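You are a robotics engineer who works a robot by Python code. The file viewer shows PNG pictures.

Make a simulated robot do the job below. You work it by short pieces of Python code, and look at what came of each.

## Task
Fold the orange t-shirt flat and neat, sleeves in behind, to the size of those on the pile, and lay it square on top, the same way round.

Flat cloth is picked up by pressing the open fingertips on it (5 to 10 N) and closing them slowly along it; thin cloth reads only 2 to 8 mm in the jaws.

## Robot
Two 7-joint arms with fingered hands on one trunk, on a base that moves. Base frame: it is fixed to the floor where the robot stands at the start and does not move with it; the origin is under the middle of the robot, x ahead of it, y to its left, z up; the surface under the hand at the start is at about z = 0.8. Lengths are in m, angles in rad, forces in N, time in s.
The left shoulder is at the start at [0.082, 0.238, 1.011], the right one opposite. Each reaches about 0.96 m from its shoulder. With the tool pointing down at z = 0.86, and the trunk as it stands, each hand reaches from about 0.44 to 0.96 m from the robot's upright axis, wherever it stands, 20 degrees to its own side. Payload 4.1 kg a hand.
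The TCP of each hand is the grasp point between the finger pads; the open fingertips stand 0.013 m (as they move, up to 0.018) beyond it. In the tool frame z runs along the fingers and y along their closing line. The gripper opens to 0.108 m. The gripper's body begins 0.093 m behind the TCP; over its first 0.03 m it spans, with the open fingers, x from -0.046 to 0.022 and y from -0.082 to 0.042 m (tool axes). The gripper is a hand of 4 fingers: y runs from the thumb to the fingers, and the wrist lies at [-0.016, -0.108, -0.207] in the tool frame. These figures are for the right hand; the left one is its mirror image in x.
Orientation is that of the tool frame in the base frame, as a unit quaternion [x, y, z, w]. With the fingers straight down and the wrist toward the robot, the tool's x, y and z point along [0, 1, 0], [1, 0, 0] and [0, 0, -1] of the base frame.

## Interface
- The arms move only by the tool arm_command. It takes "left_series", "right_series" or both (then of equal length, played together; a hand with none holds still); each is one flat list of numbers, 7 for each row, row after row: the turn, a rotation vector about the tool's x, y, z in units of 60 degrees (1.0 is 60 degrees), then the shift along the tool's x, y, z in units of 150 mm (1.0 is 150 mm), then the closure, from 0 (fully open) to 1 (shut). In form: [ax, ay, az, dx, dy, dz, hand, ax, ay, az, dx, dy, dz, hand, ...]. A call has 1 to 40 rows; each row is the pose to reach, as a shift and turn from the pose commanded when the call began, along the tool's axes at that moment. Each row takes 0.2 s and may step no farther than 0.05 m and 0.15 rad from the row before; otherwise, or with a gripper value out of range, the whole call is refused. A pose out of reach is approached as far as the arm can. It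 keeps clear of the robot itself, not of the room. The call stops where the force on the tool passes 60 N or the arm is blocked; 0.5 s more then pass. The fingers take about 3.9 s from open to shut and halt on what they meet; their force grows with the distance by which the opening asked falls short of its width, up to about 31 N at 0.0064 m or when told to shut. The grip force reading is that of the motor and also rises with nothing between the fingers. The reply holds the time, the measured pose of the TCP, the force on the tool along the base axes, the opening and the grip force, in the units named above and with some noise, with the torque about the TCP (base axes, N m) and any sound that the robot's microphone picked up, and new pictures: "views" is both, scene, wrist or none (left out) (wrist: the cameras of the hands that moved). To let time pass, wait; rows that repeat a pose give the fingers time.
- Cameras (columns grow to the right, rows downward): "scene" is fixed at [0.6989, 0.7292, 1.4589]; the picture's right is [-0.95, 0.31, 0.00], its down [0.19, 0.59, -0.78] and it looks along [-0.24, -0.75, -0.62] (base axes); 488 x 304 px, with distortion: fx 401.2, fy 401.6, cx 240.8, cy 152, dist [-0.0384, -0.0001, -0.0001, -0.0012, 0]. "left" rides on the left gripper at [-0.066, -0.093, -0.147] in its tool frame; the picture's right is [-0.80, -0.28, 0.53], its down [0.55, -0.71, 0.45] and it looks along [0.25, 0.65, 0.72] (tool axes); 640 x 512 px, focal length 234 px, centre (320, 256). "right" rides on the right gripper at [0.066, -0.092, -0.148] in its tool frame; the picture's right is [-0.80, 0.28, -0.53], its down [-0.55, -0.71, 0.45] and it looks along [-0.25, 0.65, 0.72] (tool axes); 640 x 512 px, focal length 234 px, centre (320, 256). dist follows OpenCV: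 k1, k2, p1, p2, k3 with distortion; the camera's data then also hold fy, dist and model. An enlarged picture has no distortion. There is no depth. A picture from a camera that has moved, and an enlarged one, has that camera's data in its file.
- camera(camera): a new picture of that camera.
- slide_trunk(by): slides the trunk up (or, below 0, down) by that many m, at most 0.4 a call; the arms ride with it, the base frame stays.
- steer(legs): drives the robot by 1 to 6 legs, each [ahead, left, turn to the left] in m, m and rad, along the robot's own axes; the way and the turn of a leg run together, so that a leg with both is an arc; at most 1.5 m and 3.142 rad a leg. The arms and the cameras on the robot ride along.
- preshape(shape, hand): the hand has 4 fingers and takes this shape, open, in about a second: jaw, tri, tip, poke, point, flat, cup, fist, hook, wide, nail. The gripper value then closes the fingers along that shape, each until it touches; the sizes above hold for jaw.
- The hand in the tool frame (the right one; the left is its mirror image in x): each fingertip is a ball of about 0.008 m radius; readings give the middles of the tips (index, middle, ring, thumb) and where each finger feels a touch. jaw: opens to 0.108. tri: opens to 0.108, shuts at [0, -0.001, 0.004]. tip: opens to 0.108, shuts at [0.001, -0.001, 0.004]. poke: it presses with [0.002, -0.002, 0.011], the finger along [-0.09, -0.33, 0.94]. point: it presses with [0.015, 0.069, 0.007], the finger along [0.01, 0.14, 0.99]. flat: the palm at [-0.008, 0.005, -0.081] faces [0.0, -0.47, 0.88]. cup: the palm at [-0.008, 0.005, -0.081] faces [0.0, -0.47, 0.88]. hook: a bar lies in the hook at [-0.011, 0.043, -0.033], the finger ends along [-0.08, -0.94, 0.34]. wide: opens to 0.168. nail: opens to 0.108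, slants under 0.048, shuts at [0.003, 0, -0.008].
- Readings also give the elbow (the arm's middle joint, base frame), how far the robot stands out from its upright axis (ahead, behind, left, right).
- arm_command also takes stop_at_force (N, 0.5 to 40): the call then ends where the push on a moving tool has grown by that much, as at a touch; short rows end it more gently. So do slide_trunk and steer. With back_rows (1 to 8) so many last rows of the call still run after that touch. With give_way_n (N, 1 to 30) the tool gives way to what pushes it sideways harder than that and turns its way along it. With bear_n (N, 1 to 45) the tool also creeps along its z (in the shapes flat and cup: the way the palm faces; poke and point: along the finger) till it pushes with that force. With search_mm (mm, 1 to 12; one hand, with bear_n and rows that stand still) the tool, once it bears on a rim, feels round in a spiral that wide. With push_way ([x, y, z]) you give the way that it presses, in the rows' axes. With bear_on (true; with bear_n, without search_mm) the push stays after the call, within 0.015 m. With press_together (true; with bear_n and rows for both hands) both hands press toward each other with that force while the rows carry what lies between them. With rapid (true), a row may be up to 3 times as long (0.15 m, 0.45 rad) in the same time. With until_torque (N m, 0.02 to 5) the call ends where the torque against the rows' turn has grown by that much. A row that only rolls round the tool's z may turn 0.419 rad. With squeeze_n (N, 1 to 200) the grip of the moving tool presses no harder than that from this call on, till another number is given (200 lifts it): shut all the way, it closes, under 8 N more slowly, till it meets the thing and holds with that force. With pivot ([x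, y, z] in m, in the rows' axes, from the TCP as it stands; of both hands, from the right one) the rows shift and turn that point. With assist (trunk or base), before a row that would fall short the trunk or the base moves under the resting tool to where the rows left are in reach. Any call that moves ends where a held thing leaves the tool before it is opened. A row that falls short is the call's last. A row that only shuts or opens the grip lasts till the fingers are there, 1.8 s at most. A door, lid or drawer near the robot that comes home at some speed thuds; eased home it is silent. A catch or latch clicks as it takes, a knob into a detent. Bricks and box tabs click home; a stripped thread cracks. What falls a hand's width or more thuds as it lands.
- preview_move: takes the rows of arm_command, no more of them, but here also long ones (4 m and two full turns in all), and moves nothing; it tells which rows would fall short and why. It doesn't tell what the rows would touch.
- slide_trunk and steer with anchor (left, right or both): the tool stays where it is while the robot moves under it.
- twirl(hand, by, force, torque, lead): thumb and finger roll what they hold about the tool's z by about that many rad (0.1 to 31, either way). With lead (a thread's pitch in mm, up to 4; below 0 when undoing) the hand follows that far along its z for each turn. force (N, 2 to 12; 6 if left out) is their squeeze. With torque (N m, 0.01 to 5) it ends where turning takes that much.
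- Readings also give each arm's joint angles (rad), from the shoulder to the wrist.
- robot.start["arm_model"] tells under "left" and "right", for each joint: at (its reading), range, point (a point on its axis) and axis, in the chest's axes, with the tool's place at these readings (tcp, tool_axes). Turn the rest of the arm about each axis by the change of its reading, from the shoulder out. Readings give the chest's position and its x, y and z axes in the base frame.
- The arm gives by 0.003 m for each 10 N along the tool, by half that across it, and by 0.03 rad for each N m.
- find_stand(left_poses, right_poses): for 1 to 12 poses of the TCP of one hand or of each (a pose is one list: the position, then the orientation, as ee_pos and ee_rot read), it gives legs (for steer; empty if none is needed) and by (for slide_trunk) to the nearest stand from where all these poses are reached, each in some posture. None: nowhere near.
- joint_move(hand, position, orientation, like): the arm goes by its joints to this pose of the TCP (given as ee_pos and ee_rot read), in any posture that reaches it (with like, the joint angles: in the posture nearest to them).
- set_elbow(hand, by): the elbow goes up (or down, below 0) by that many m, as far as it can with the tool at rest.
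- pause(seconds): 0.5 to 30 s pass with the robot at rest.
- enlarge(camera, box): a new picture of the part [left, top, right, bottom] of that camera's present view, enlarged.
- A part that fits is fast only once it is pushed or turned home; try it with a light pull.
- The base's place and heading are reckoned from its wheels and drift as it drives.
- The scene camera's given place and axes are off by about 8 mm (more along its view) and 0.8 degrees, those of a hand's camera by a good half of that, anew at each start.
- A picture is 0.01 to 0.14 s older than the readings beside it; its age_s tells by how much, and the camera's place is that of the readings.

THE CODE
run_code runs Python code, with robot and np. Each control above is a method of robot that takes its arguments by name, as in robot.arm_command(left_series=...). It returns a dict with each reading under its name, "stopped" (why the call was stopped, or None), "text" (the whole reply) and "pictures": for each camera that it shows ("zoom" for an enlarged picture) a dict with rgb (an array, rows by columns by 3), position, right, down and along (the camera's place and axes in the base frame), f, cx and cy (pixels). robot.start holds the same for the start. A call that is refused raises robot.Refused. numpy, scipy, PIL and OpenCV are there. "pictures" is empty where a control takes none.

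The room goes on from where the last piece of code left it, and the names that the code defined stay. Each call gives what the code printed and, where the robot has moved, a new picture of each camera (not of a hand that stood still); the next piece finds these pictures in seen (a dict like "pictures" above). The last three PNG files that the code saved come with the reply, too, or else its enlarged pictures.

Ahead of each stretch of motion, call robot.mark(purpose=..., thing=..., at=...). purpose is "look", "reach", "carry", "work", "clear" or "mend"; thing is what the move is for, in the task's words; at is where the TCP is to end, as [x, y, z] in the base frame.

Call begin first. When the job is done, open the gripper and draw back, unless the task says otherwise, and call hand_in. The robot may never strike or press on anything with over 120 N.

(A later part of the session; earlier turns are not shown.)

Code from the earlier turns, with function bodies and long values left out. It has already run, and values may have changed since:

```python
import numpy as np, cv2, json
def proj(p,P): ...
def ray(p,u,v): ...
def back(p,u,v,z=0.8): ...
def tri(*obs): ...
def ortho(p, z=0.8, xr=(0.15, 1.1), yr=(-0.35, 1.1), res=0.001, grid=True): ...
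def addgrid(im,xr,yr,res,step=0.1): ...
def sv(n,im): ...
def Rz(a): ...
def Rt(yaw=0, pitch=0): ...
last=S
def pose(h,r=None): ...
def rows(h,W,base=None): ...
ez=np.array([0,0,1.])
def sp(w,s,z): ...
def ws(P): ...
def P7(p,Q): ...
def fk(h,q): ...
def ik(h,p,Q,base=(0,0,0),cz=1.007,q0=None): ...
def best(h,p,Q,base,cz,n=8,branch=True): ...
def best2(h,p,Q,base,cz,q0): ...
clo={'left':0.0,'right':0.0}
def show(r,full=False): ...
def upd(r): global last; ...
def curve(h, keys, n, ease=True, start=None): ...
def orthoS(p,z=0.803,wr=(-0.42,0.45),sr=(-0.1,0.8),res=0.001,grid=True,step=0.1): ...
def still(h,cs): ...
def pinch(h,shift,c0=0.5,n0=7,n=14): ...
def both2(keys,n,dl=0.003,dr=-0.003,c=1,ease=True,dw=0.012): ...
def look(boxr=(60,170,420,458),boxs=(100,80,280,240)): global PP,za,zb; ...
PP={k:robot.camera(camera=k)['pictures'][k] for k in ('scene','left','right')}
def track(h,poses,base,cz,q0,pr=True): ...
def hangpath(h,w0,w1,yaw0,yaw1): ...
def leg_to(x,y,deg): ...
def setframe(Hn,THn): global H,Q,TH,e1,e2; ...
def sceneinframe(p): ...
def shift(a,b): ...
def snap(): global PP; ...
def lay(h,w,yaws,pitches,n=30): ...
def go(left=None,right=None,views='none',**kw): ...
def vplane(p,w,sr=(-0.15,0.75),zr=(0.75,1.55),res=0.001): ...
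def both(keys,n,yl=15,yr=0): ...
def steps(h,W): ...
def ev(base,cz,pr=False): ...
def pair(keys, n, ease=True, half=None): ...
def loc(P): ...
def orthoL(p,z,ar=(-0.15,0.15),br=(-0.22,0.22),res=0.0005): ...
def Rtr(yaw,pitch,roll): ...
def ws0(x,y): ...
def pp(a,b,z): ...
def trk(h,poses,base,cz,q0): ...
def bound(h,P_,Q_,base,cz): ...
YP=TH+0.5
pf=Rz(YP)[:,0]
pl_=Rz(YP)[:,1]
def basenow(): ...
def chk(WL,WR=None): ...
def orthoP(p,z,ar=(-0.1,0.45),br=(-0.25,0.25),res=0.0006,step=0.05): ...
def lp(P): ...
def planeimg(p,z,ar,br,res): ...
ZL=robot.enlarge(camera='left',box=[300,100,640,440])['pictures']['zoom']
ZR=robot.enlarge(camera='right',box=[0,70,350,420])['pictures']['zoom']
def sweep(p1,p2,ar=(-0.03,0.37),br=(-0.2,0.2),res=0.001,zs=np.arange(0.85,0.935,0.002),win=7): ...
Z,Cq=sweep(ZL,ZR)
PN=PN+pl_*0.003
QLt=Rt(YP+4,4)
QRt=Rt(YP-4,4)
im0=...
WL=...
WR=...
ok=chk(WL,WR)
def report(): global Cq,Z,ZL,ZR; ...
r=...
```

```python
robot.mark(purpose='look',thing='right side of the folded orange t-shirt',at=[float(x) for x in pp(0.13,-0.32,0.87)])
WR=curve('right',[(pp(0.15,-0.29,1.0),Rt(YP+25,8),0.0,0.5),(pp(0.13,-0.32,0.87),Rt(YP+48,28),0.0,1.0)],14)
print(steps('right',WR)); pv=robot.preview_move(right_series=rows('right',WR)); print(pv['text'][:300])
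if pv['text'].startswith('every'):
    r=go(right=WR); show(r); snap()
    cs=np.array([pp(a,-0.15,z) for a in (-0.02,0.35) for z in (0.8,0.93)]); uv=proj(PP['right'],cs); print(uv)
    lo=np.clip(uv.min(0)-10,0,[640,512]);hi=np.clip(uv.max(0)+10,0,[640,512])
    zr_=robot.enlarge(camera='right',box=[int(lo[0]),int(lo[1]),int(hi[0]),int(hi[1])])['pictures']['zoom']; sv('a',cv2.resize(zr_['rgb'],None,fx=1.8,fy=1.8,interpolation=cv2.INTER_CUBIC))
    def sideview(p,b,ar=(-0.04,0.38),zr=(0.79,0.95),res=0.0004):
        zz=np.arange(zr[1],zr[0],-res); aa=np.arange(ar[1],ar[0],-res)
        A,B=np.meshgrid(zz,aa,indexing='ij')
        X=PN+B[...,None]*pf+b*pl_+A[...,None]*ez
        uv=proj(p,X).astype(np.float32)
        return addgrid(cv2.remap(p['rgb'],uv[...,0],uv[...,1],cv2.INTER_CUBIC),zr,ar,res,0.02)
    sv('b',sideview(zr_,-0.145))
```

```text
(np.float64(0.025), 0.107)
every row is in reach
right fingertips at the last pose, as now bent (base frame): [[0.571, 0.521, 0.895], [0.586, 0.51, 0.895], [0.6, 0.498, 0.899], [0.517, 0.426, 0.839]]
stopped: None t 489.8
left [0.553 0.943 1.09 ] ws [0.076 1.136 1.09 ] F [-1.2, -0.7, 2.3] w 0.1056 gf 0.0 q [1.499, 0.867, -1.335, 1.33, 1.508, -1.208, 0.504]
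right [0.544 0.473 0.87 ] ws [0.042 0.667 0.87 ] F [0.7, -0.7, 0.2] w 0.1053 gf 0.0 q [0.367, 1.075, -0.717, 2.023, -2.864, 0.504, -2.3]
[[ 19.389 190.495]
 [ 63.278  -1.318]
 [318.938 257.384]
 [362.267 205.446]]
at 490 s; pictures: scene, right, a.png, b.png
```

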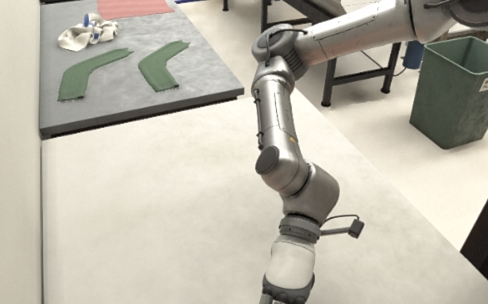

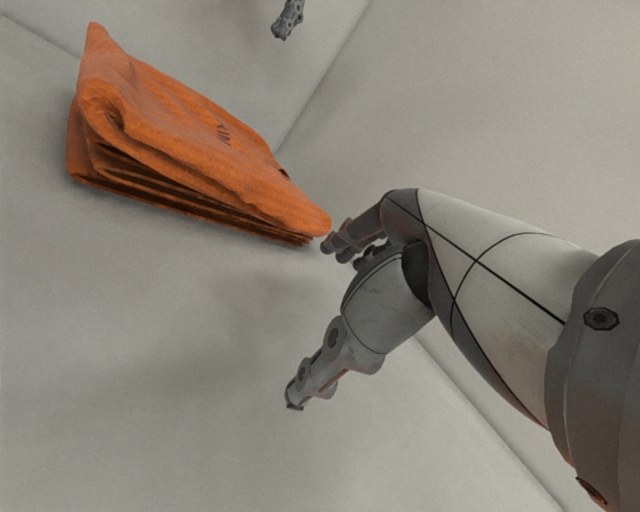

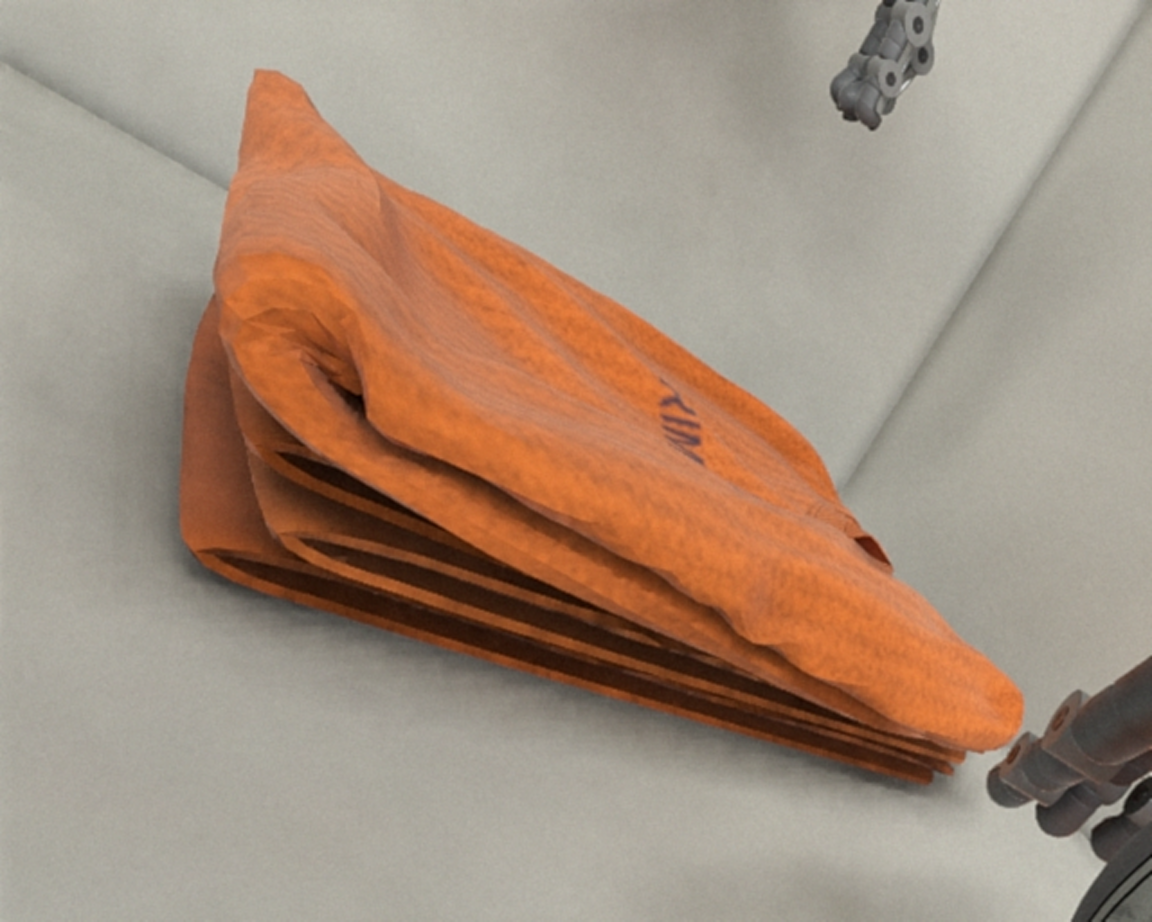

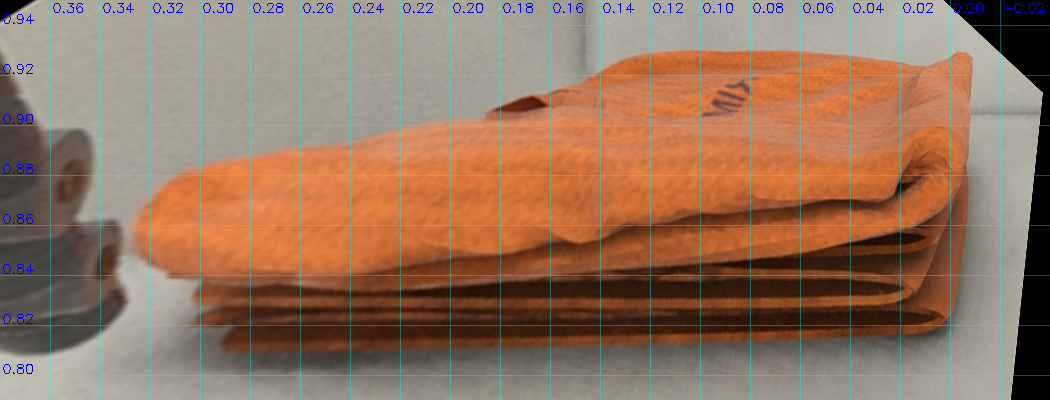

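```python
ZS0=zr_
robot.mark(purpose='mend',thing='loose right side fold of the orange t-shirt',at=[float(x) for x in pp(0.22,-0.2,0.82)])
r=upd(robot.preshape(shape='flat',hand='right')); show(r); clo['right']=0.0
FT=np.array(r['right_fingertips']); print(FT)
p_,Q_=pose('right'); print(np.array([lp(p_+Q_@t) for t in FT]))
for pit in (10,15,20,28):
    print(pit,(Rt(0,pit)@np.vstack([FT,[[-0.008,0.005,-0.081],[-0.02,-0.082,-0.093],[-0.02,-0.056,-0.06],[0.066,-0.092,-0.148]]]).T).T.round(3).tolist())
```

```text
stopped: None t 490.7
left [0.553 0.943 1.09 ] ws [0.076 1.136 1.09 ] F [-1.2, -0.8, 2.3] w 0.1056 gf 0.0 q [1.499, 0.867, -1.335, 1.332, 1.508, -1.208, 0.504]
right [0.544 0.473 0.87 ] ws [0.042 0.667 0.87 ] F [0.7, -0.8, 0.2] w 0.0 gf 0.0 q [0.367, 1.075, -0.717, 2.023, -2.864, 0.504, -2.3]
[[ 0.012  0.1   -0.022]
 [-0.012  0.11  -0.016]
 [-0.035  0.104 -0.023]
 [ 0.013  0.05  -0.027]]
[[ 0.174 -0.253  0.937]
 [ 0.2   -0.261  0.936]
 [ 0.211 -0.283  0.94 ]
 [ 0.142 -0.288  0.917]]
10 [[0.095, 0.012, 0.039], [0.105, -0.012, 0.035], [0.098, -0.035, 0.041], [0.044, 0.013, 0.035], [-0.009, -0.008, 0.081], [-0.097, -0.02, 0.077], [-0.066, -0.02, 0.049], [-0.116, 0.066, 0.13]]
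15 [[0.091, 0.012, 0.047], [0.102, -0.012, 0.044], [0.094, -0.035, 0.049], [0.041, 0.013, 0.039], [-0.016, -0.008, 0.08], [-0.103, -0.02, 0.069], [-0.07, -0.02, 0.043], [-0.127, 0.066, 0.119]]
20 [[0.087, 0.012, 0.055], [0.098, -0.012, 0.052], [0.09, -0.035, 0.057], [0.037, 0.013, 0.043], [-0.023, -0.008, 0.078], [-0.109, -0.02, 0.059], [-0.073, -0.02, 0.037], [-0.137, 0.066, 0.108]]
28 [[0.078, 0.012, 0.067], [0.089, -0.012, 0.066], [0.081, -0.035, 0.069], [0.031, 0.013, 0.047], [-0.034, -0.008, 0.074], [-0.116, -0.02, 0.044], [-0.078, -0.02, 0.027], [-0.151, 0.066, 0.087]]
at 491 s; pictures: scene, right
```

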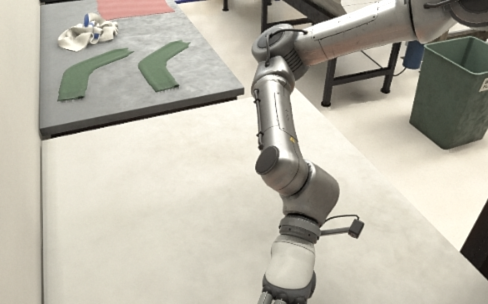

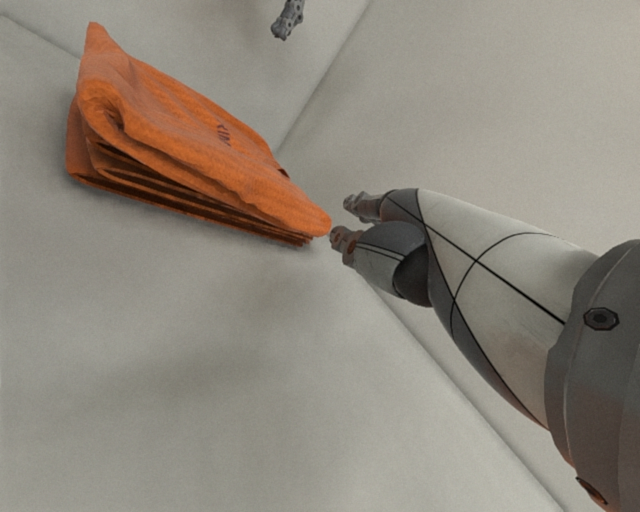

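```python
def tipto(a,b,z,yaw,pit):
    Qq=Rt(YP+yaw,pit); return pp(a,b,z)-Qq@FT[1],Qq
def K(a,b,z,yaw,pit,f): P_,Q_=tipto(a,b,z,yaw,pit); return (P_,Q_,0.0,f)
for yaw in (80,70,60):
    ks=[K(0.235,-0.215,0.85,yaw,10,0.3),K(0.235,-0.162,0.842,yaw,10,0.45),K(0.235,-0.158,0.877,yaw,13,0.6),K(0.235,-0.08,0.879,yaw,17,0.8),K(0.34,-0.1,0.885,yaw,17,1.0)]
    W=curve('right',ks,25)
    pv=robot.preview_move(right_series=rows('right',W)); print(yaw,pv['text'].split('\nright fingertips')[0][:400])
B_,cz=basenow()
np.set_printoptions(precision=2)
ks=[K(0.235,-0.215,0.85,80,10,0.3),K(0.235,-0.162,0.842,80,10,0.45),K(0.235,-0.08,0.879,80,17,0.8),K(0.34,-0.1,0.885,80,17,1.0)]
for q0 in (last['right_joint angles'],[0.6,1.0,-0.9,1.7,0.3,-0.5,1.2]):
    track('right',[(k[0],k[1]) for k in ks],B_,cz,q0)
np.set_printoptions(precision=3)
```

```text
80 every row is in reach
70 every row is in reach
60 every row is in reach
   r [0.12 0.67 0.82] [ 1.48  0.88 -2.22  1.36 -2.56 -0.36 -2.1 ] err 0.0 el [0.5  0.21 1.29]
   r [0.12 0.72 0.81] [ 1.49  0.77 -2.22  1.29 -2.5  -0.33 -2.08] err 0.0 el [0.51 0.25 1.28]
   r [0.12 0.81 0.83] [ 1.47  0.69 -2.09  1.23 -2.45 -0.31 -2.11] err 0.0 el [0.5  0.28 1.26]
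   r [0.22 0.79 0.84] [ 1.45  0.53 -2.26  0.71 -2.54 -0.66 -1.82] err 0.0 el [0.49 0.33 1.23]
   r [0.12 0.67 0.82] [ 0.63  0.95 -0.91  1.69  1.41 -0.64 -0.44] err 0.0 el [0.42 0.07 1.09]
   r [0.12 0.72 0.81] [ 0.67  0.84 -0.94  1.63  1.31 -0.64 -0.36] err 0.0 el [0.43 0.11 1.07]
   r [0.12 0.81 0.83] [ 0.72  0.7  -0.93  1.57  1.24 -0.59 -0.3 ] err 0.0 el [0.43 0.17 1.05]
   r [0.22 0.79 0.84] [ 0.85  0.58 -0.73  1.1   1.6  -0.78 -0.82] err 0.0 el [0.45 0.23 1.07]
at 491 s; pictures: scene
```

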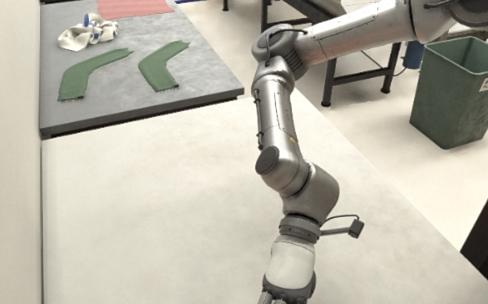

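```python
W=curve('right',[K(0.235,-0.205,0.848,80,11,1.0)],11); print(steps('right',W))
r=go(right=W,stop_at_force=10); show(r); snap()
p_,Q_=pose('right'); print(np.array([lp(p_+Q_@np.array(t)) for t in r['right_fingertips']]), lp(PP['right']['position']))
zr_=robot.enlarge(camera='right',box=[40,40,440,360])['pictures']['zoom']; sv('a',cv2.resize(zr_['rgb'],None,fx=1.7,fy=1.7,interpolation=cv2.INTER_CUBIC))
sv('b',np.vstack([sideview(PP['right'],-0.14),sideview(ZS0,-0.14)]))
```

```text
(np.float64(0.011), 0.072)
stopped: None t 495.0
left [0.553 0.944 1.09 ] ws [0.076 1.136 1.09 ] F [-1.2, -0.6, 1.8] w 0.1056 gf 0.0 q [1.497, 0.871, -1.335, 1.339, 1.506, -1.206, 0.51]
right [0.617 0.492 0.812] ws [0.115 0.681 0.812] F [-0.5, -0.3, 0.1] w 0.1036 gf 0.1 q [1.473, 0.859, -2.215, 1.33, -2.498, -0.375, -2.147]
[[ 0.209 -0.208  0.858]
 [ 0.236 -0.201  0.854]
 [ 0.257 -0.215  0.858]
 [ 0.199 -0.257  0.852]] [ 0.12  -0.411  0.938]
at 495 s; pictures: scene, right, a.png, b.png
```

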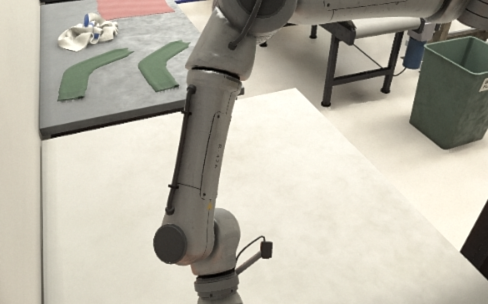

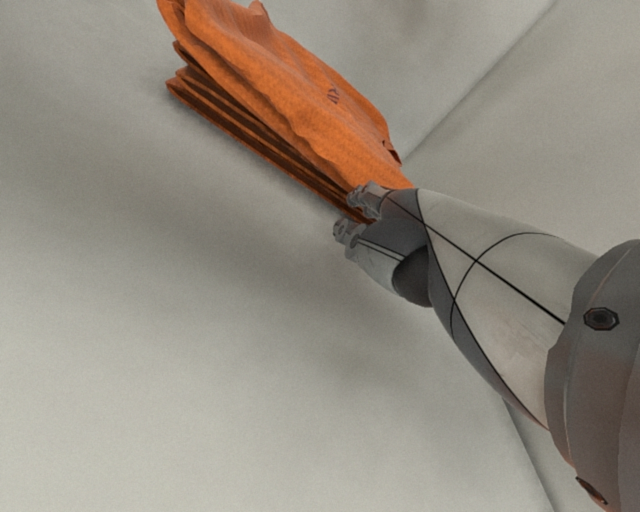

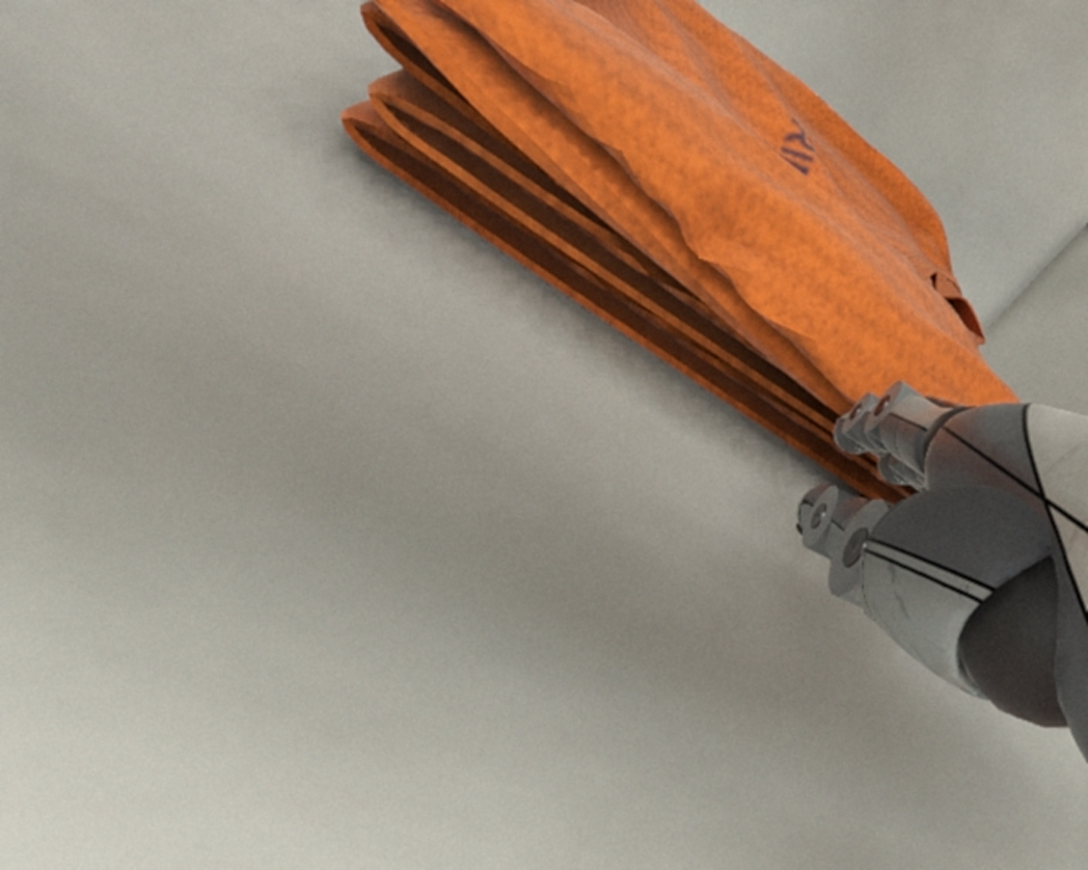

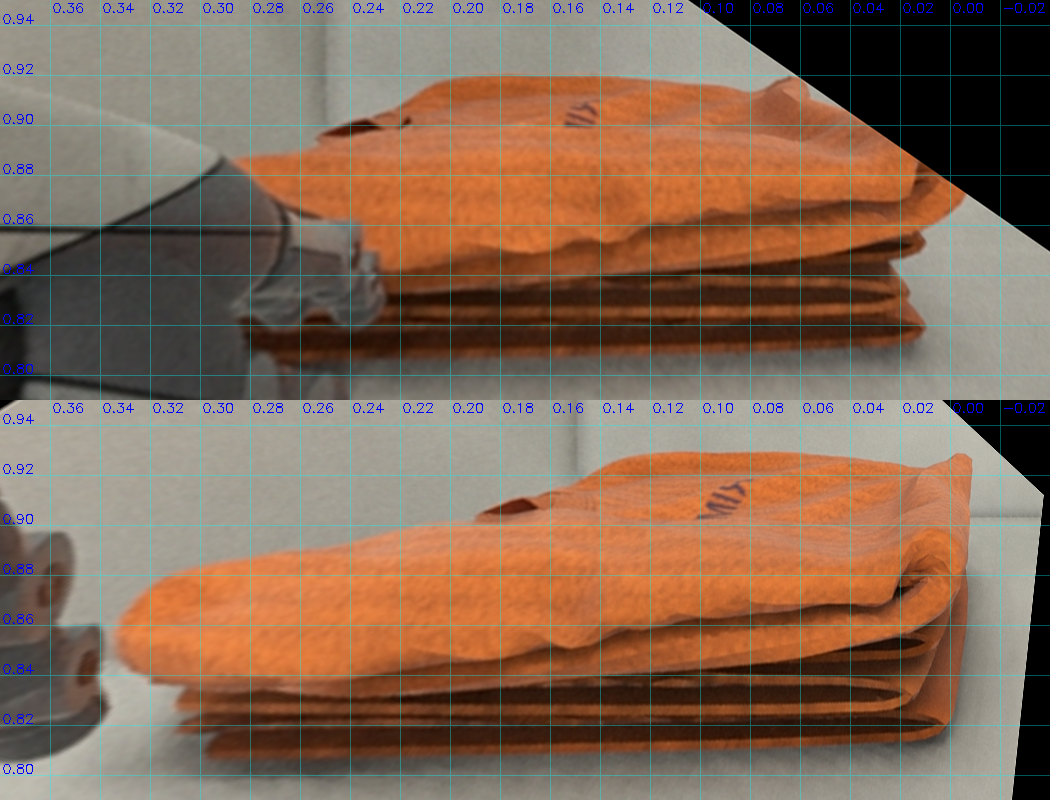

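```python
FT=np.array(last['right_fingertips'])
robot.mark(purpose='mend',thing='loose right side fold of the orange t-shirt',at=[float(x) for x in tipto(0.235,-0.078,0.879,80,17)[0]])
W=curve('right',[K(0.235,-0.178,0.857,80,11,0.2),K(0.235,-0.158,0.864,80,12,0.37),K(0.235,-0.135,0.876,80,14,0.56),K(0.235,-0.078,0.880,80,17,1.0)],16); print(steps('right',W))
r=go(right=W,stop_at_force=6); show(r); snap()
p_,Q_=pose('right'); print(np.array([lp(p_+Q_@np.array(t)) for t in r['right_fingertips']]))
sv('a',orthoP(PP['left'],0.89,ar=(-0.05,0.4),br=(-0.25,0.2),res=0.0006))
zl=robot.enlarge(camera='left',box=[400,60,640,300])['pictures']['zoom']; sv('b',cv2.resize(zl['rgb'],None,fx=1.6,fy=1.6,interpolation=cv2.INTER_CUBIC))
```

```text
(np.float64(0.011), 0.014)
stopped: None t 500.7
left [0.553 0.944 1.09 ] ws [0.076 1.136 1.09 ] F [-0.5, -1.0, 2.6] w 0.1056 gf 0.2 q [1.497, 0.871, -1.335, 1.339, 1.506, -1.206, 0.51]
right [0.609 0.619 0.827] ws [0.114 0.809 0.827] F [1.0, -1.9, 0.8] w 0.1036 gf 0.0 q [1.449, 0.695, -2.065, 1.227, -2.45, -0.295, -2.143]
[[ 0.208 -0.086  0.883]
 [ 0.233 -0.077  0.88 ]
 [ 0.255 -0.093  0.882]
 [ 0.198 -0.134  0.871]]
at 501 s; pictures: scene, right, a.png, b.png
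```

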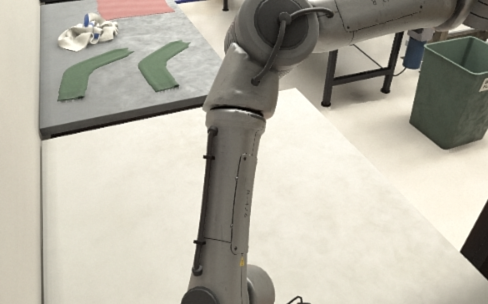

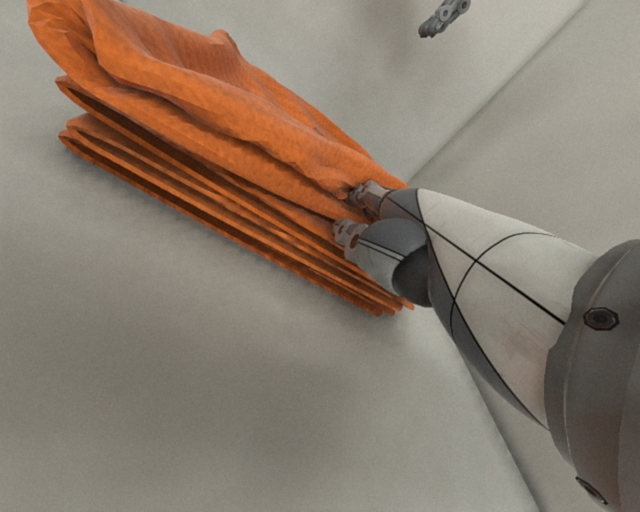

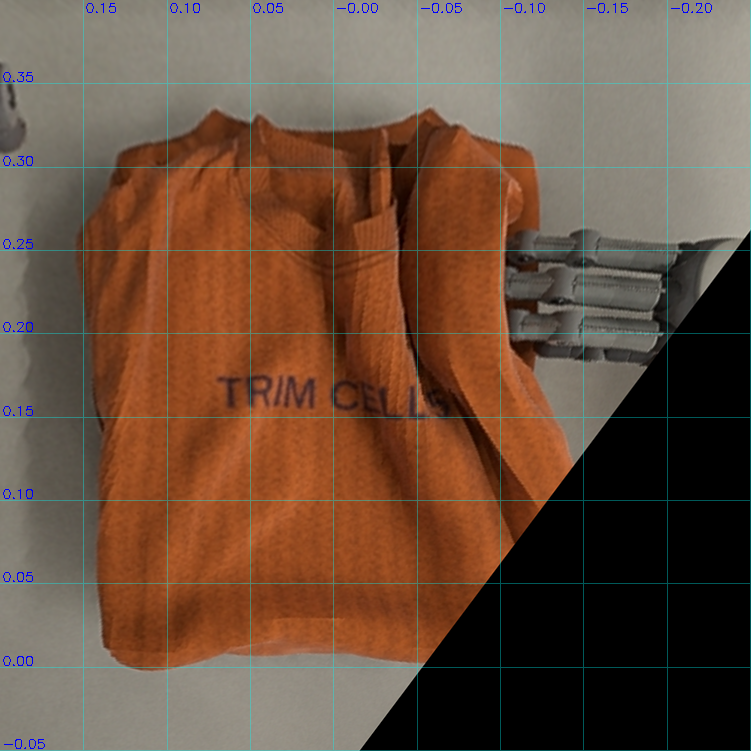

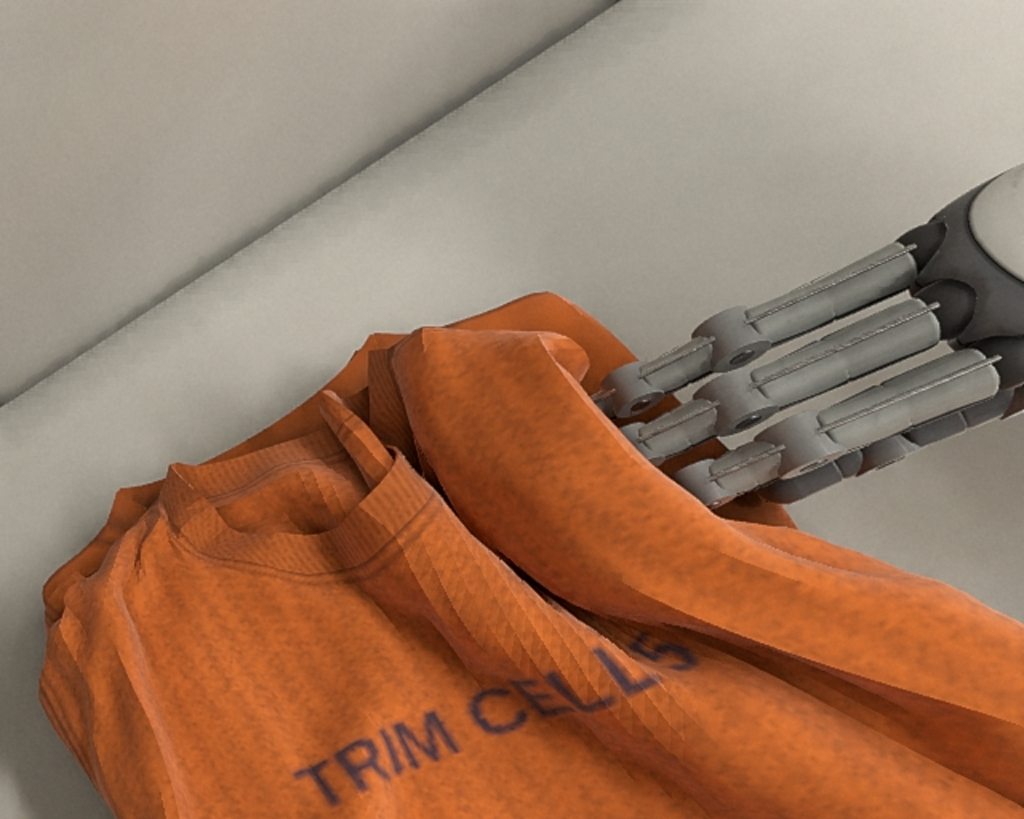

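```python
W=curve('right',[K(0.235,-0.135,0.875,80,14,0.6),K(0.235,-0.175,0.872,80,13,1.0)],12); print(steps('right',W))
r=go(right=W); show(r); snap()
sv('a',orthoP(PP['left'],0.89,ar=(-0.05,0.4),br=(-0.25,0.2),res=0.0006))
zl=robot.enlarge(camera='left',box=[400,60,640,300])['pictures']['zoom']; sv('b',cv2.resize(zl['rgb'],None,fx=1.6,fy=1.6,interpolation=cv2.INTER_CUBIC))
sv('c',sideview(PP['right'],-0.135))
```

```text
(np.float64(0.01), 0.009)
stopped: None t 506.9
left [0.553 0.944 1.09 ] ws [0.076 1.136 1.09 ] F [-1.6, -1.2, 0.8] w 0.1056 gf 0.2 q [1.497, 0.871, -1.335, 1.339, 1.506, -1.206, 0.51]
right [0.615 0.519 0.826] ws [0.115 0.709 0.826] F [-0.8, 1.0, 0.4] w 0.1036 gf 0.1 q [1.473, 0.853, -2.162, 1.342, -2.494, -0.349, -2.149]
at 507 s; pictures: scene, right, a.png, b.png, c.png
```

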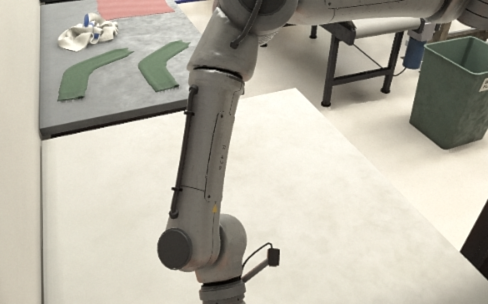

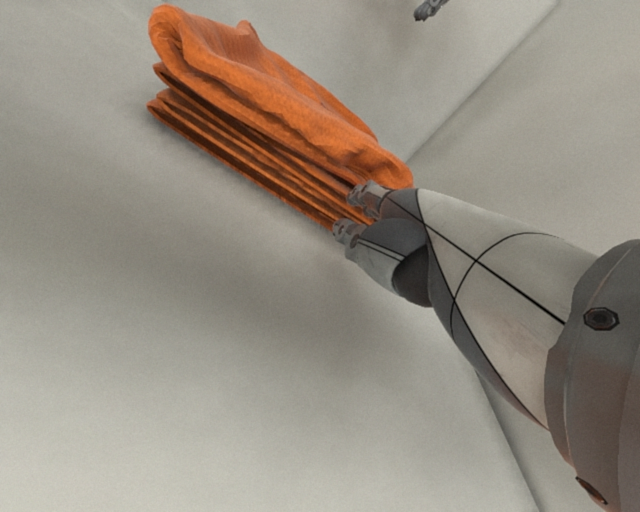

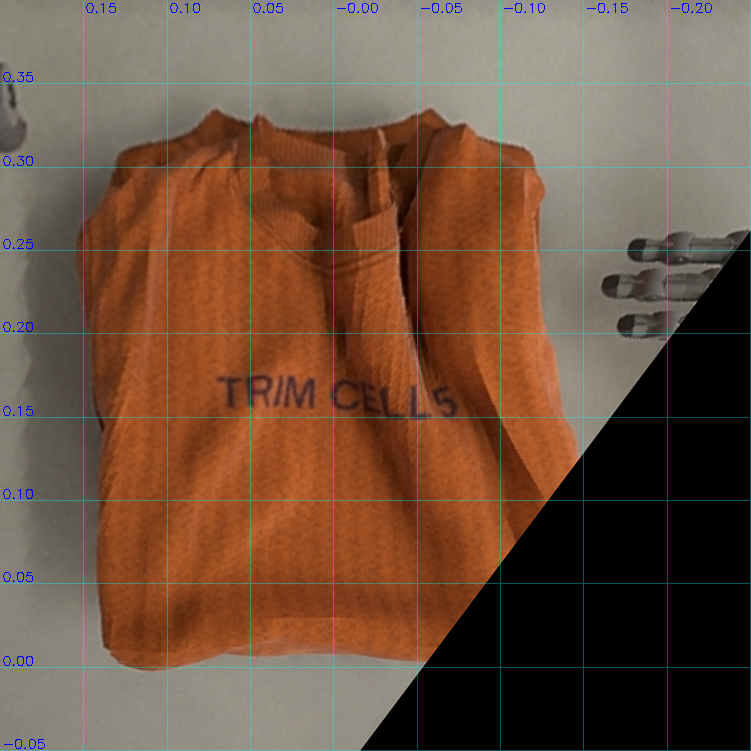

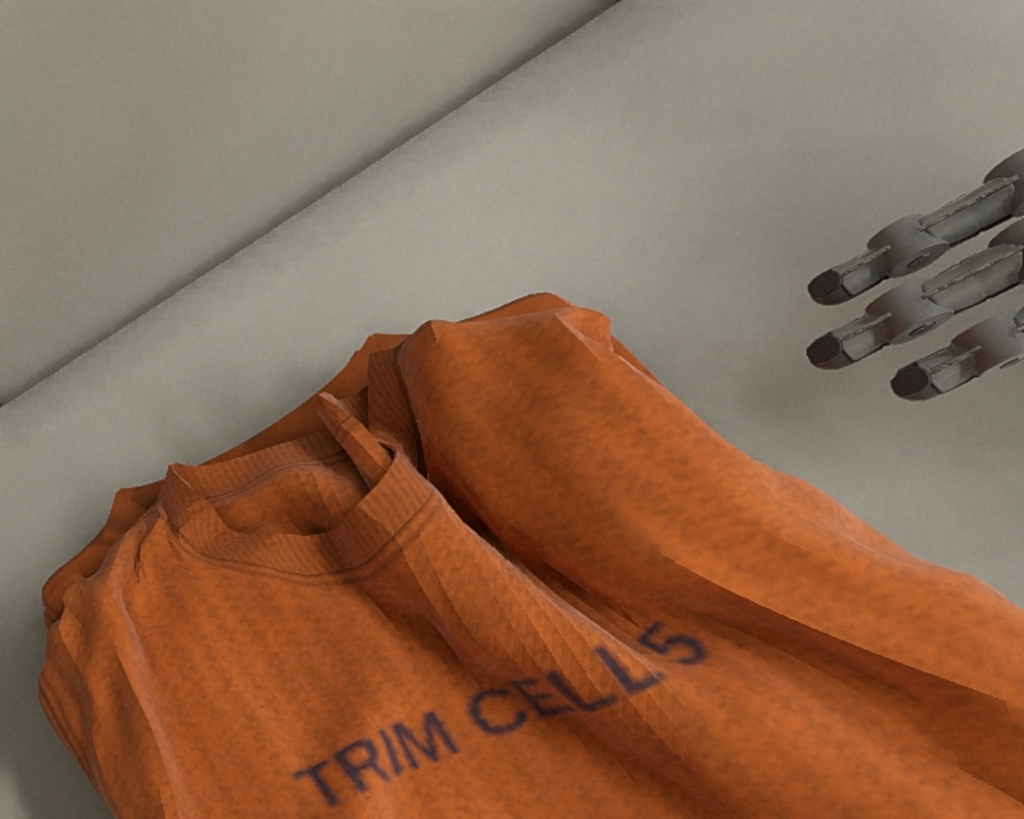

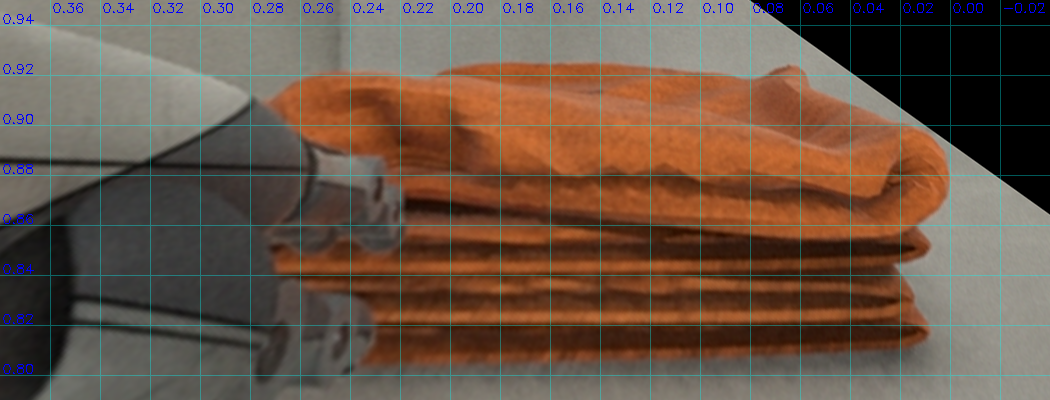

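```python
W=curve('right',[K(0.24,-0.165,0.925,80,8,0.35),K(0.25,-0.085,0.945,80,5,0.75),K(0.25,-0.066,0.930,80,5,0.9),K(0.25,-0.068,0.908,80,5,1.0)],12); print(steps('right',W))
pv=robot.preview_move(right_series=rows('right',W)); print(pv['text'][:100])
r=go(right=W); show(r); snap()
i1=orthoP(PP['left'],0.90,ar=(0.0,0.4),br=(-0.22,0.18),res=0.0007)
W=curve('right',[K(0.25,-0.108,0.903,80,5,1.0)],7,ease=False)
r=go(right=W); show(r); snap()
i2=orthoP(PP['left'],0.90,ar=(0.0,0.4),br=(-0.22,0.18),res=0.0007)
sv('a',np.hstack([i1,i2]))
zl=robot.enlarge(camera='left',box=[400,60,640,300])['pictures']['zoom']; sv('b',cv2.resize(zl['rgb'],None,fx=1.6,fy=1.6,interpolation=cv2.INTER_CUBIC))
```

```text
(np.float64(0.027), 0.025)
every row is in reach
right fingertips at the last pose, as now bent (base frame): [[0.62, 0.723, 0.
stopped: None t 510.3
left [0.553 0.944 1.09 ] ws [0.076 1.137 1.09 ] F [0.0, -0.8, 2.0] w 0.1056 gf 0.1 q [1.497, 0.871, -1.335, 1.339, 1.506, -1.206, 0.51]
right [0.622 0.622 0.877] ws [0.128 0.811 0.877] F [1.2, 0.9, 1.3] w 0.1036 gf 0.0 q [1.749, 0.532, -2.405, 1.232, -2.505, -0.337, -1.738]
stopped: None t 512.2
left [0.553 0.944 1.09 ] ws [0.076 1.136 1.09 ] F [0.1, -0.7, 1.8] w 0.1056 gf 0.1 q [1.497, 0.871, -1.335, 1.339, 1.506, -1.206, 0.51]
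right [0.625 0.58  0.874] ws [0.128 0.769 0.874] F [-0.4, 1.3, 0.1] w 0.1036 gf 0.1 q [1.73, 0.627, -2.395, 1.297, -2.513, -0.337, -1.812]
at 513 s; pictures: scene, right, a.png, b.png
```

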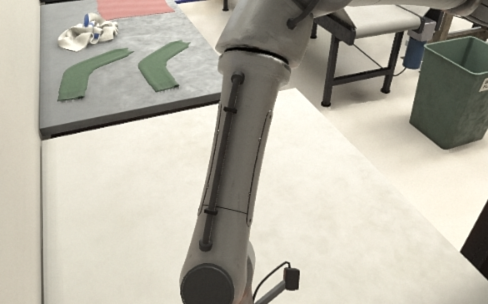

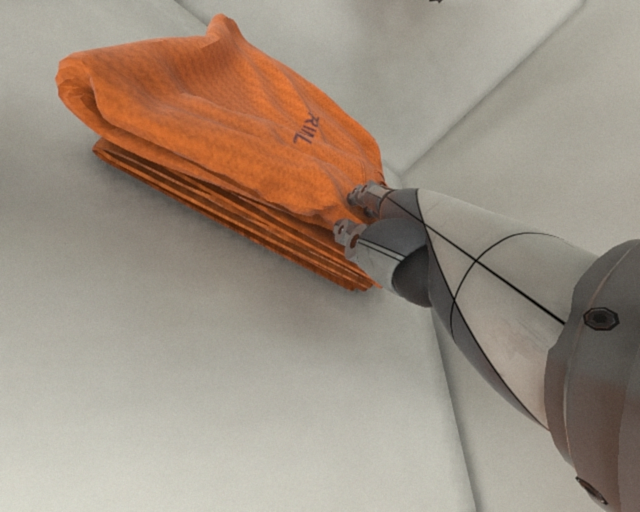

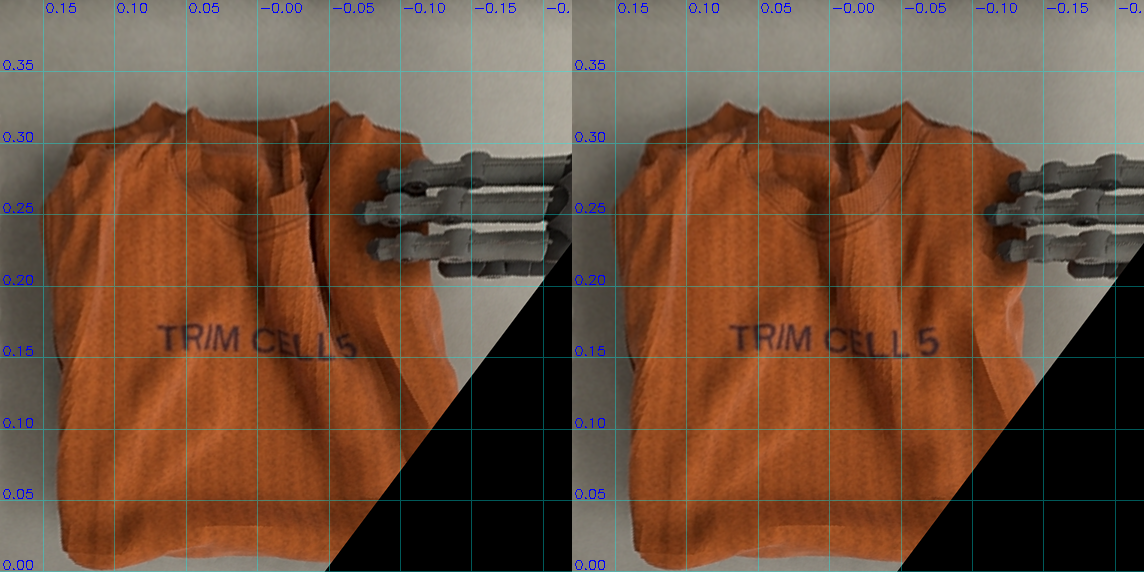

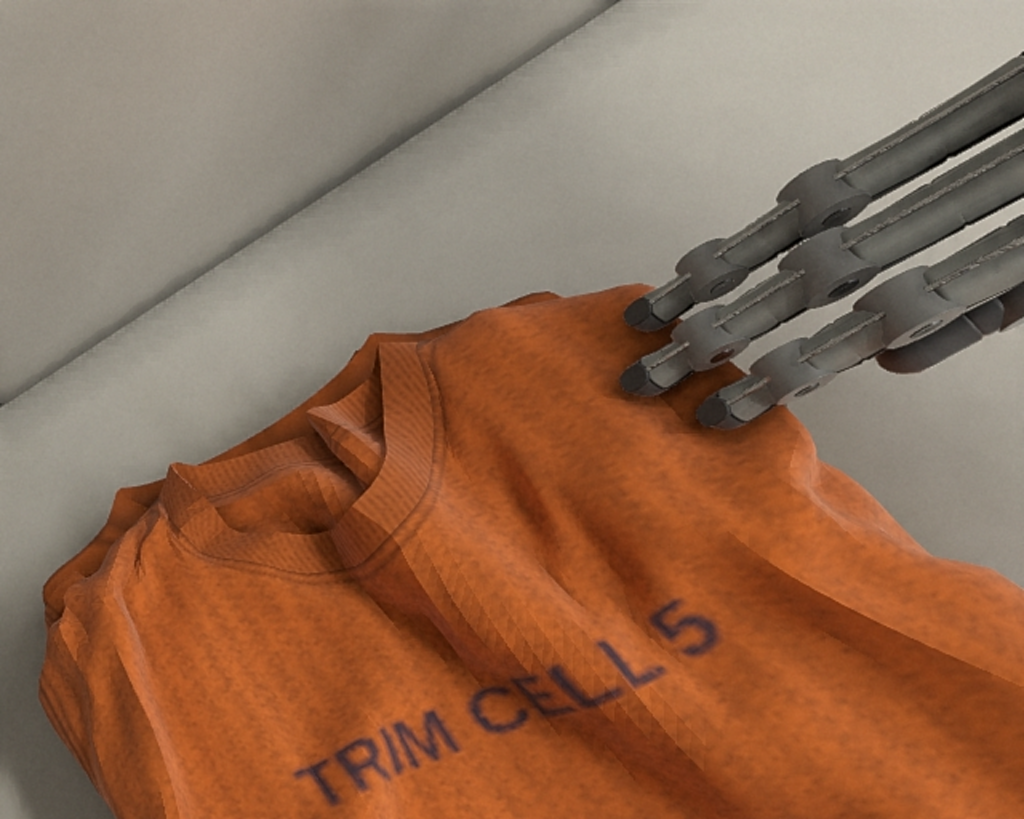

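```python
W=curve('right',[K(0.252,-0.126,0.899,80,5,0.5),K(0.254,-0.139,0.888,80,5,1.0)],7,ease=False)
r=go(right=W); show(r); snap()
i1=orthoP(PP['left'],0.90,ar=(0.0,0.4),br=(-0.22,0.18),res=0.0007)
sv('a',i1)
zl=robot.enlarge(camera='left',box=[400,60,640,300])['pictures']['zoom']; sv('b',cv2.resize(zl['rgb'],None,fx=1.6,fy=1.6,interpolation=cv2.INTER_CUBIC))
sv('c',sideview(PP['right'],-0.14))
```

```text
stopped: None t 516.0
left [0.553 0.944 1.09 ] ws [0.076 1.136 1.09 ] F [0.1, -0.7, 1.7] w 0.1056 gf 0.1 q [1.497, 0.871, -1.335, 1.339, 1.506, -1.206, 0.51]
right [0.631 0.55  0.857] ws [0.133 0.739 0.857] F [0.1, 0.8, 1.5] w 0.1036 gf 0.1 q [1.684, 0.679, -2.381, 1.302, -2.525, -0.335, -1.866]
at 516 s; pictures: scene, right, a.png, b.png, c.png
```

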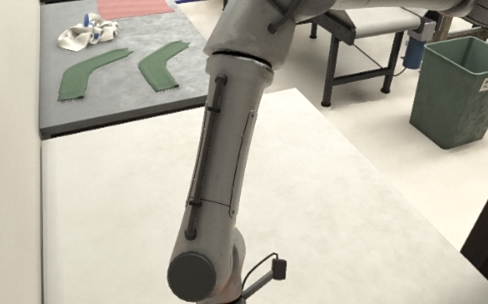

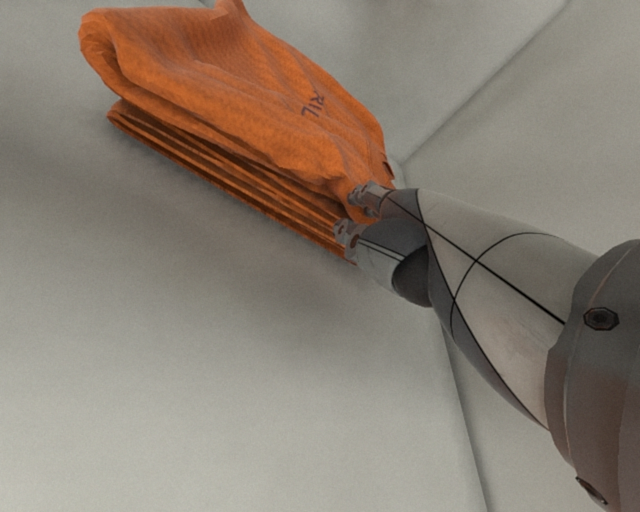

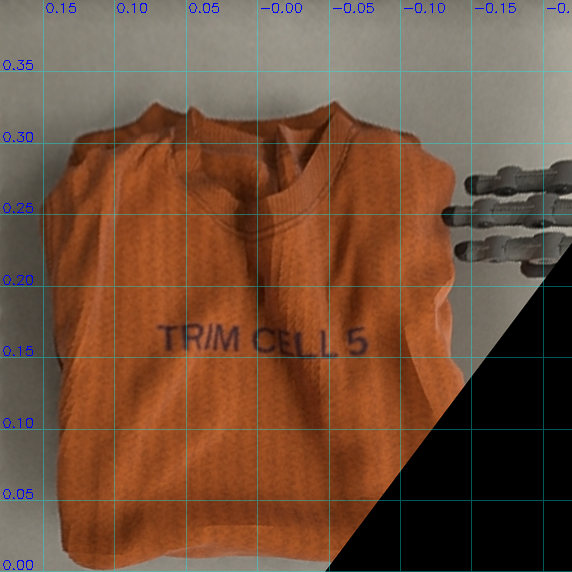

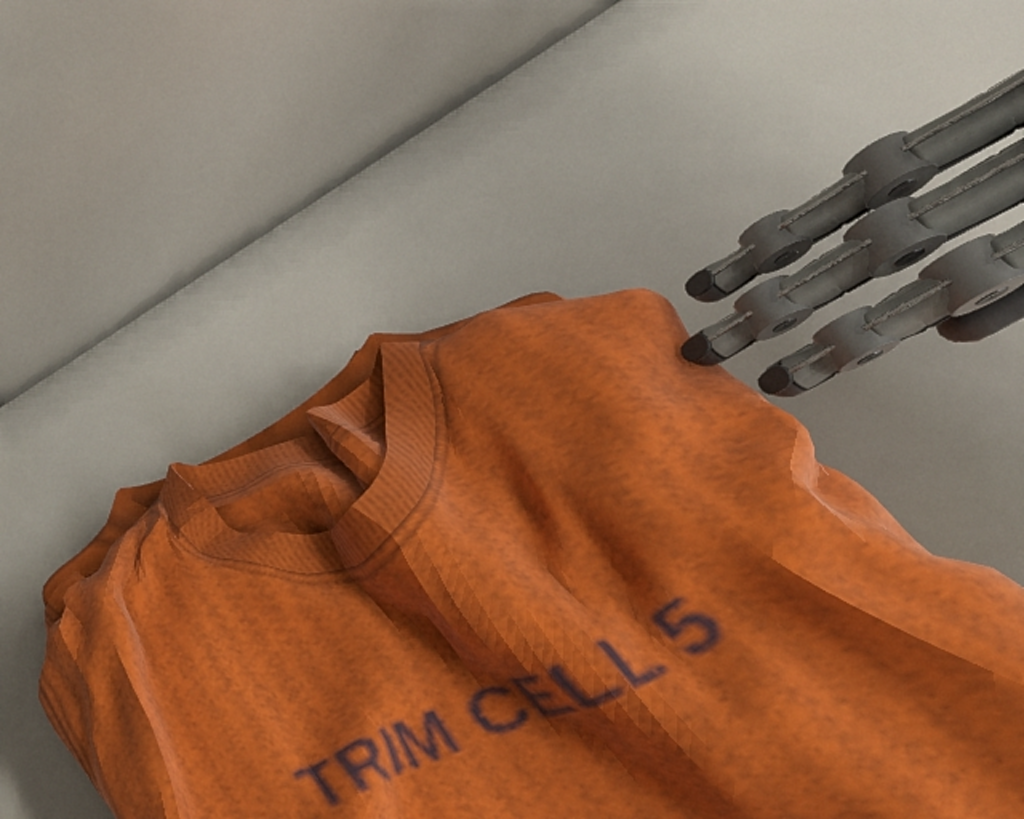

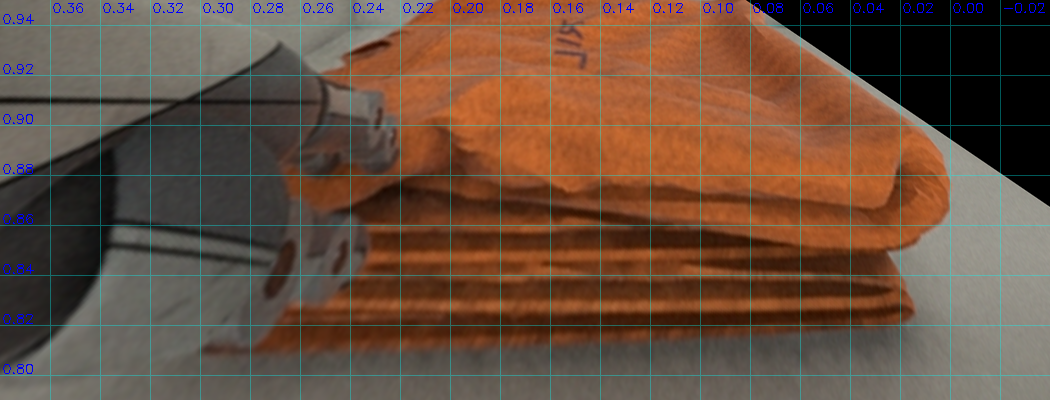

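```python
robot.mark(purpose='clear',thing='folded orange t-shirt on the pile',at=[float(x) for x in pp(0.2,-0.14,1.06)])
p_,Q_=pose('right')
W=curve('right',[(p_-pl_*0.012+ez*0.03,Q_,0,0.2),(pp(0.20,-0.14,1.06),Rt(YP+62,-12),0,1.0)],11); print(steps('right',W))
pv=robot.preview_move(right_series=rows('right',W)); print(pv['text'][:200])
if pv['text'].startswith('every'):
    r=go(right=W); show(r); report()
```

```text
(np.float64(0.032), 0.06)
right hand would fall short: row 8, 9, 10, 11 (row 8: joint 3, 5 at its end (1 is at the shoulder); short by 0.011 m and 0.035 rad; another posture of the arm reaches the last pose; with assist the ro
at 516 s; pictures: scene
```

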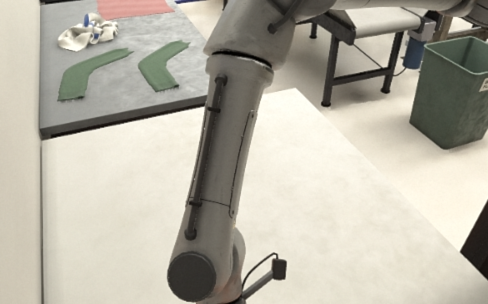

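```python
for (a,b,z,yaw,pit) in ((0.19,-0.15,1.02,70,0),(0.18,-0.16,1.0,75,0),(0.2,-0.16,1.0,80,3),(0.18,-0.17,1.04,50,5),(0.18,-0.17,0.98,80,0)):
    W=curve('right',[(p_-pl_*0.012+ez*0.03,Q_,0,0.2),(pp(a,b,z),Rt(YP+yaw,pit),0,1.0)],10)
    pv=robot.preview_move(right_series=rows('right',W)); print((a,b,z,yaw,pit),pv['text'][:110].replace('\n',' '))
    if pv['text'].startswith('every'): break
if pv['text'].startswith('every'):
    robot.mark(purpose='clear',thing='folded orange t-shirt on the pile',at=[float(x) for x in W[-1][0]])
    r=go(right=W); show(r); report()
```

```text
(0.19, -0.15, 1.02, 70, 0) every row is in reach right fingertips at the last pose, as now bent (base frame): [[0.609, 0.75, 1.047], [0.6
stopped: None t 521.1
left [0.553 0.944 1.09 ] ws [0.076 1.137 1.09 ] F [-1.6, 0.0, 0.9] w 0.1056 gf 0.0 q [1.497, 0.871, -1.335, 1.337, 1.506, -1.206, 0.51]
right [0.592 0.647 1.02 ] ws [0.098 0.838 1.02 ] F [0.6, -0.1, 0.4] w 0.1036 gf 0.1 q [2.162, 0.449, -2.576, 1.475, -2.51, -0.264, -1.286]
0.28 ['0.882', '0.882', '0.914', '0.884', '0.860', '0.890', '0.902', '0.884', '0.856', '0.874', '0.880']
0.24 ['0.890', '0.906', '0.890', '0.896', '0.884', '0.850', '0.850', '0.896', '0.852', '0.892', '0.868']
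0.2 ['0.862', '0.902', '0.890', '  -  ', '0.902', '0.892', '0.890', '0.880', '0.912', '0.912', '0.910']
0.16 ['0.856', '0.904', '0.856', '0.922', '0.866', '0.874', '0.884', '0.896', '0.914', '0.870', '0.854']
0.12 ['0.850', '0.876', '0.898', '0.902', '0.880', '0.874', '0.886', '0.900', '0.900', '0.860', '  -  ']
0.08 ['0.864', '0.912', '  -  ', '0.888', '0.876', '0.874', '0.874', '0.866', '0.896', '  -  ', '  -  ']
0.04 ['0.888', '0.906', '0.892', '0.902', '0.902', '0.912', '0.898', '0.924', '  -  ', '  -  ', '  -  ']
[0.126 0.082 1.257] [ 0.096 -0.213  1.167]
at 521 s; pictures: scene, right, a.png, c.png
```

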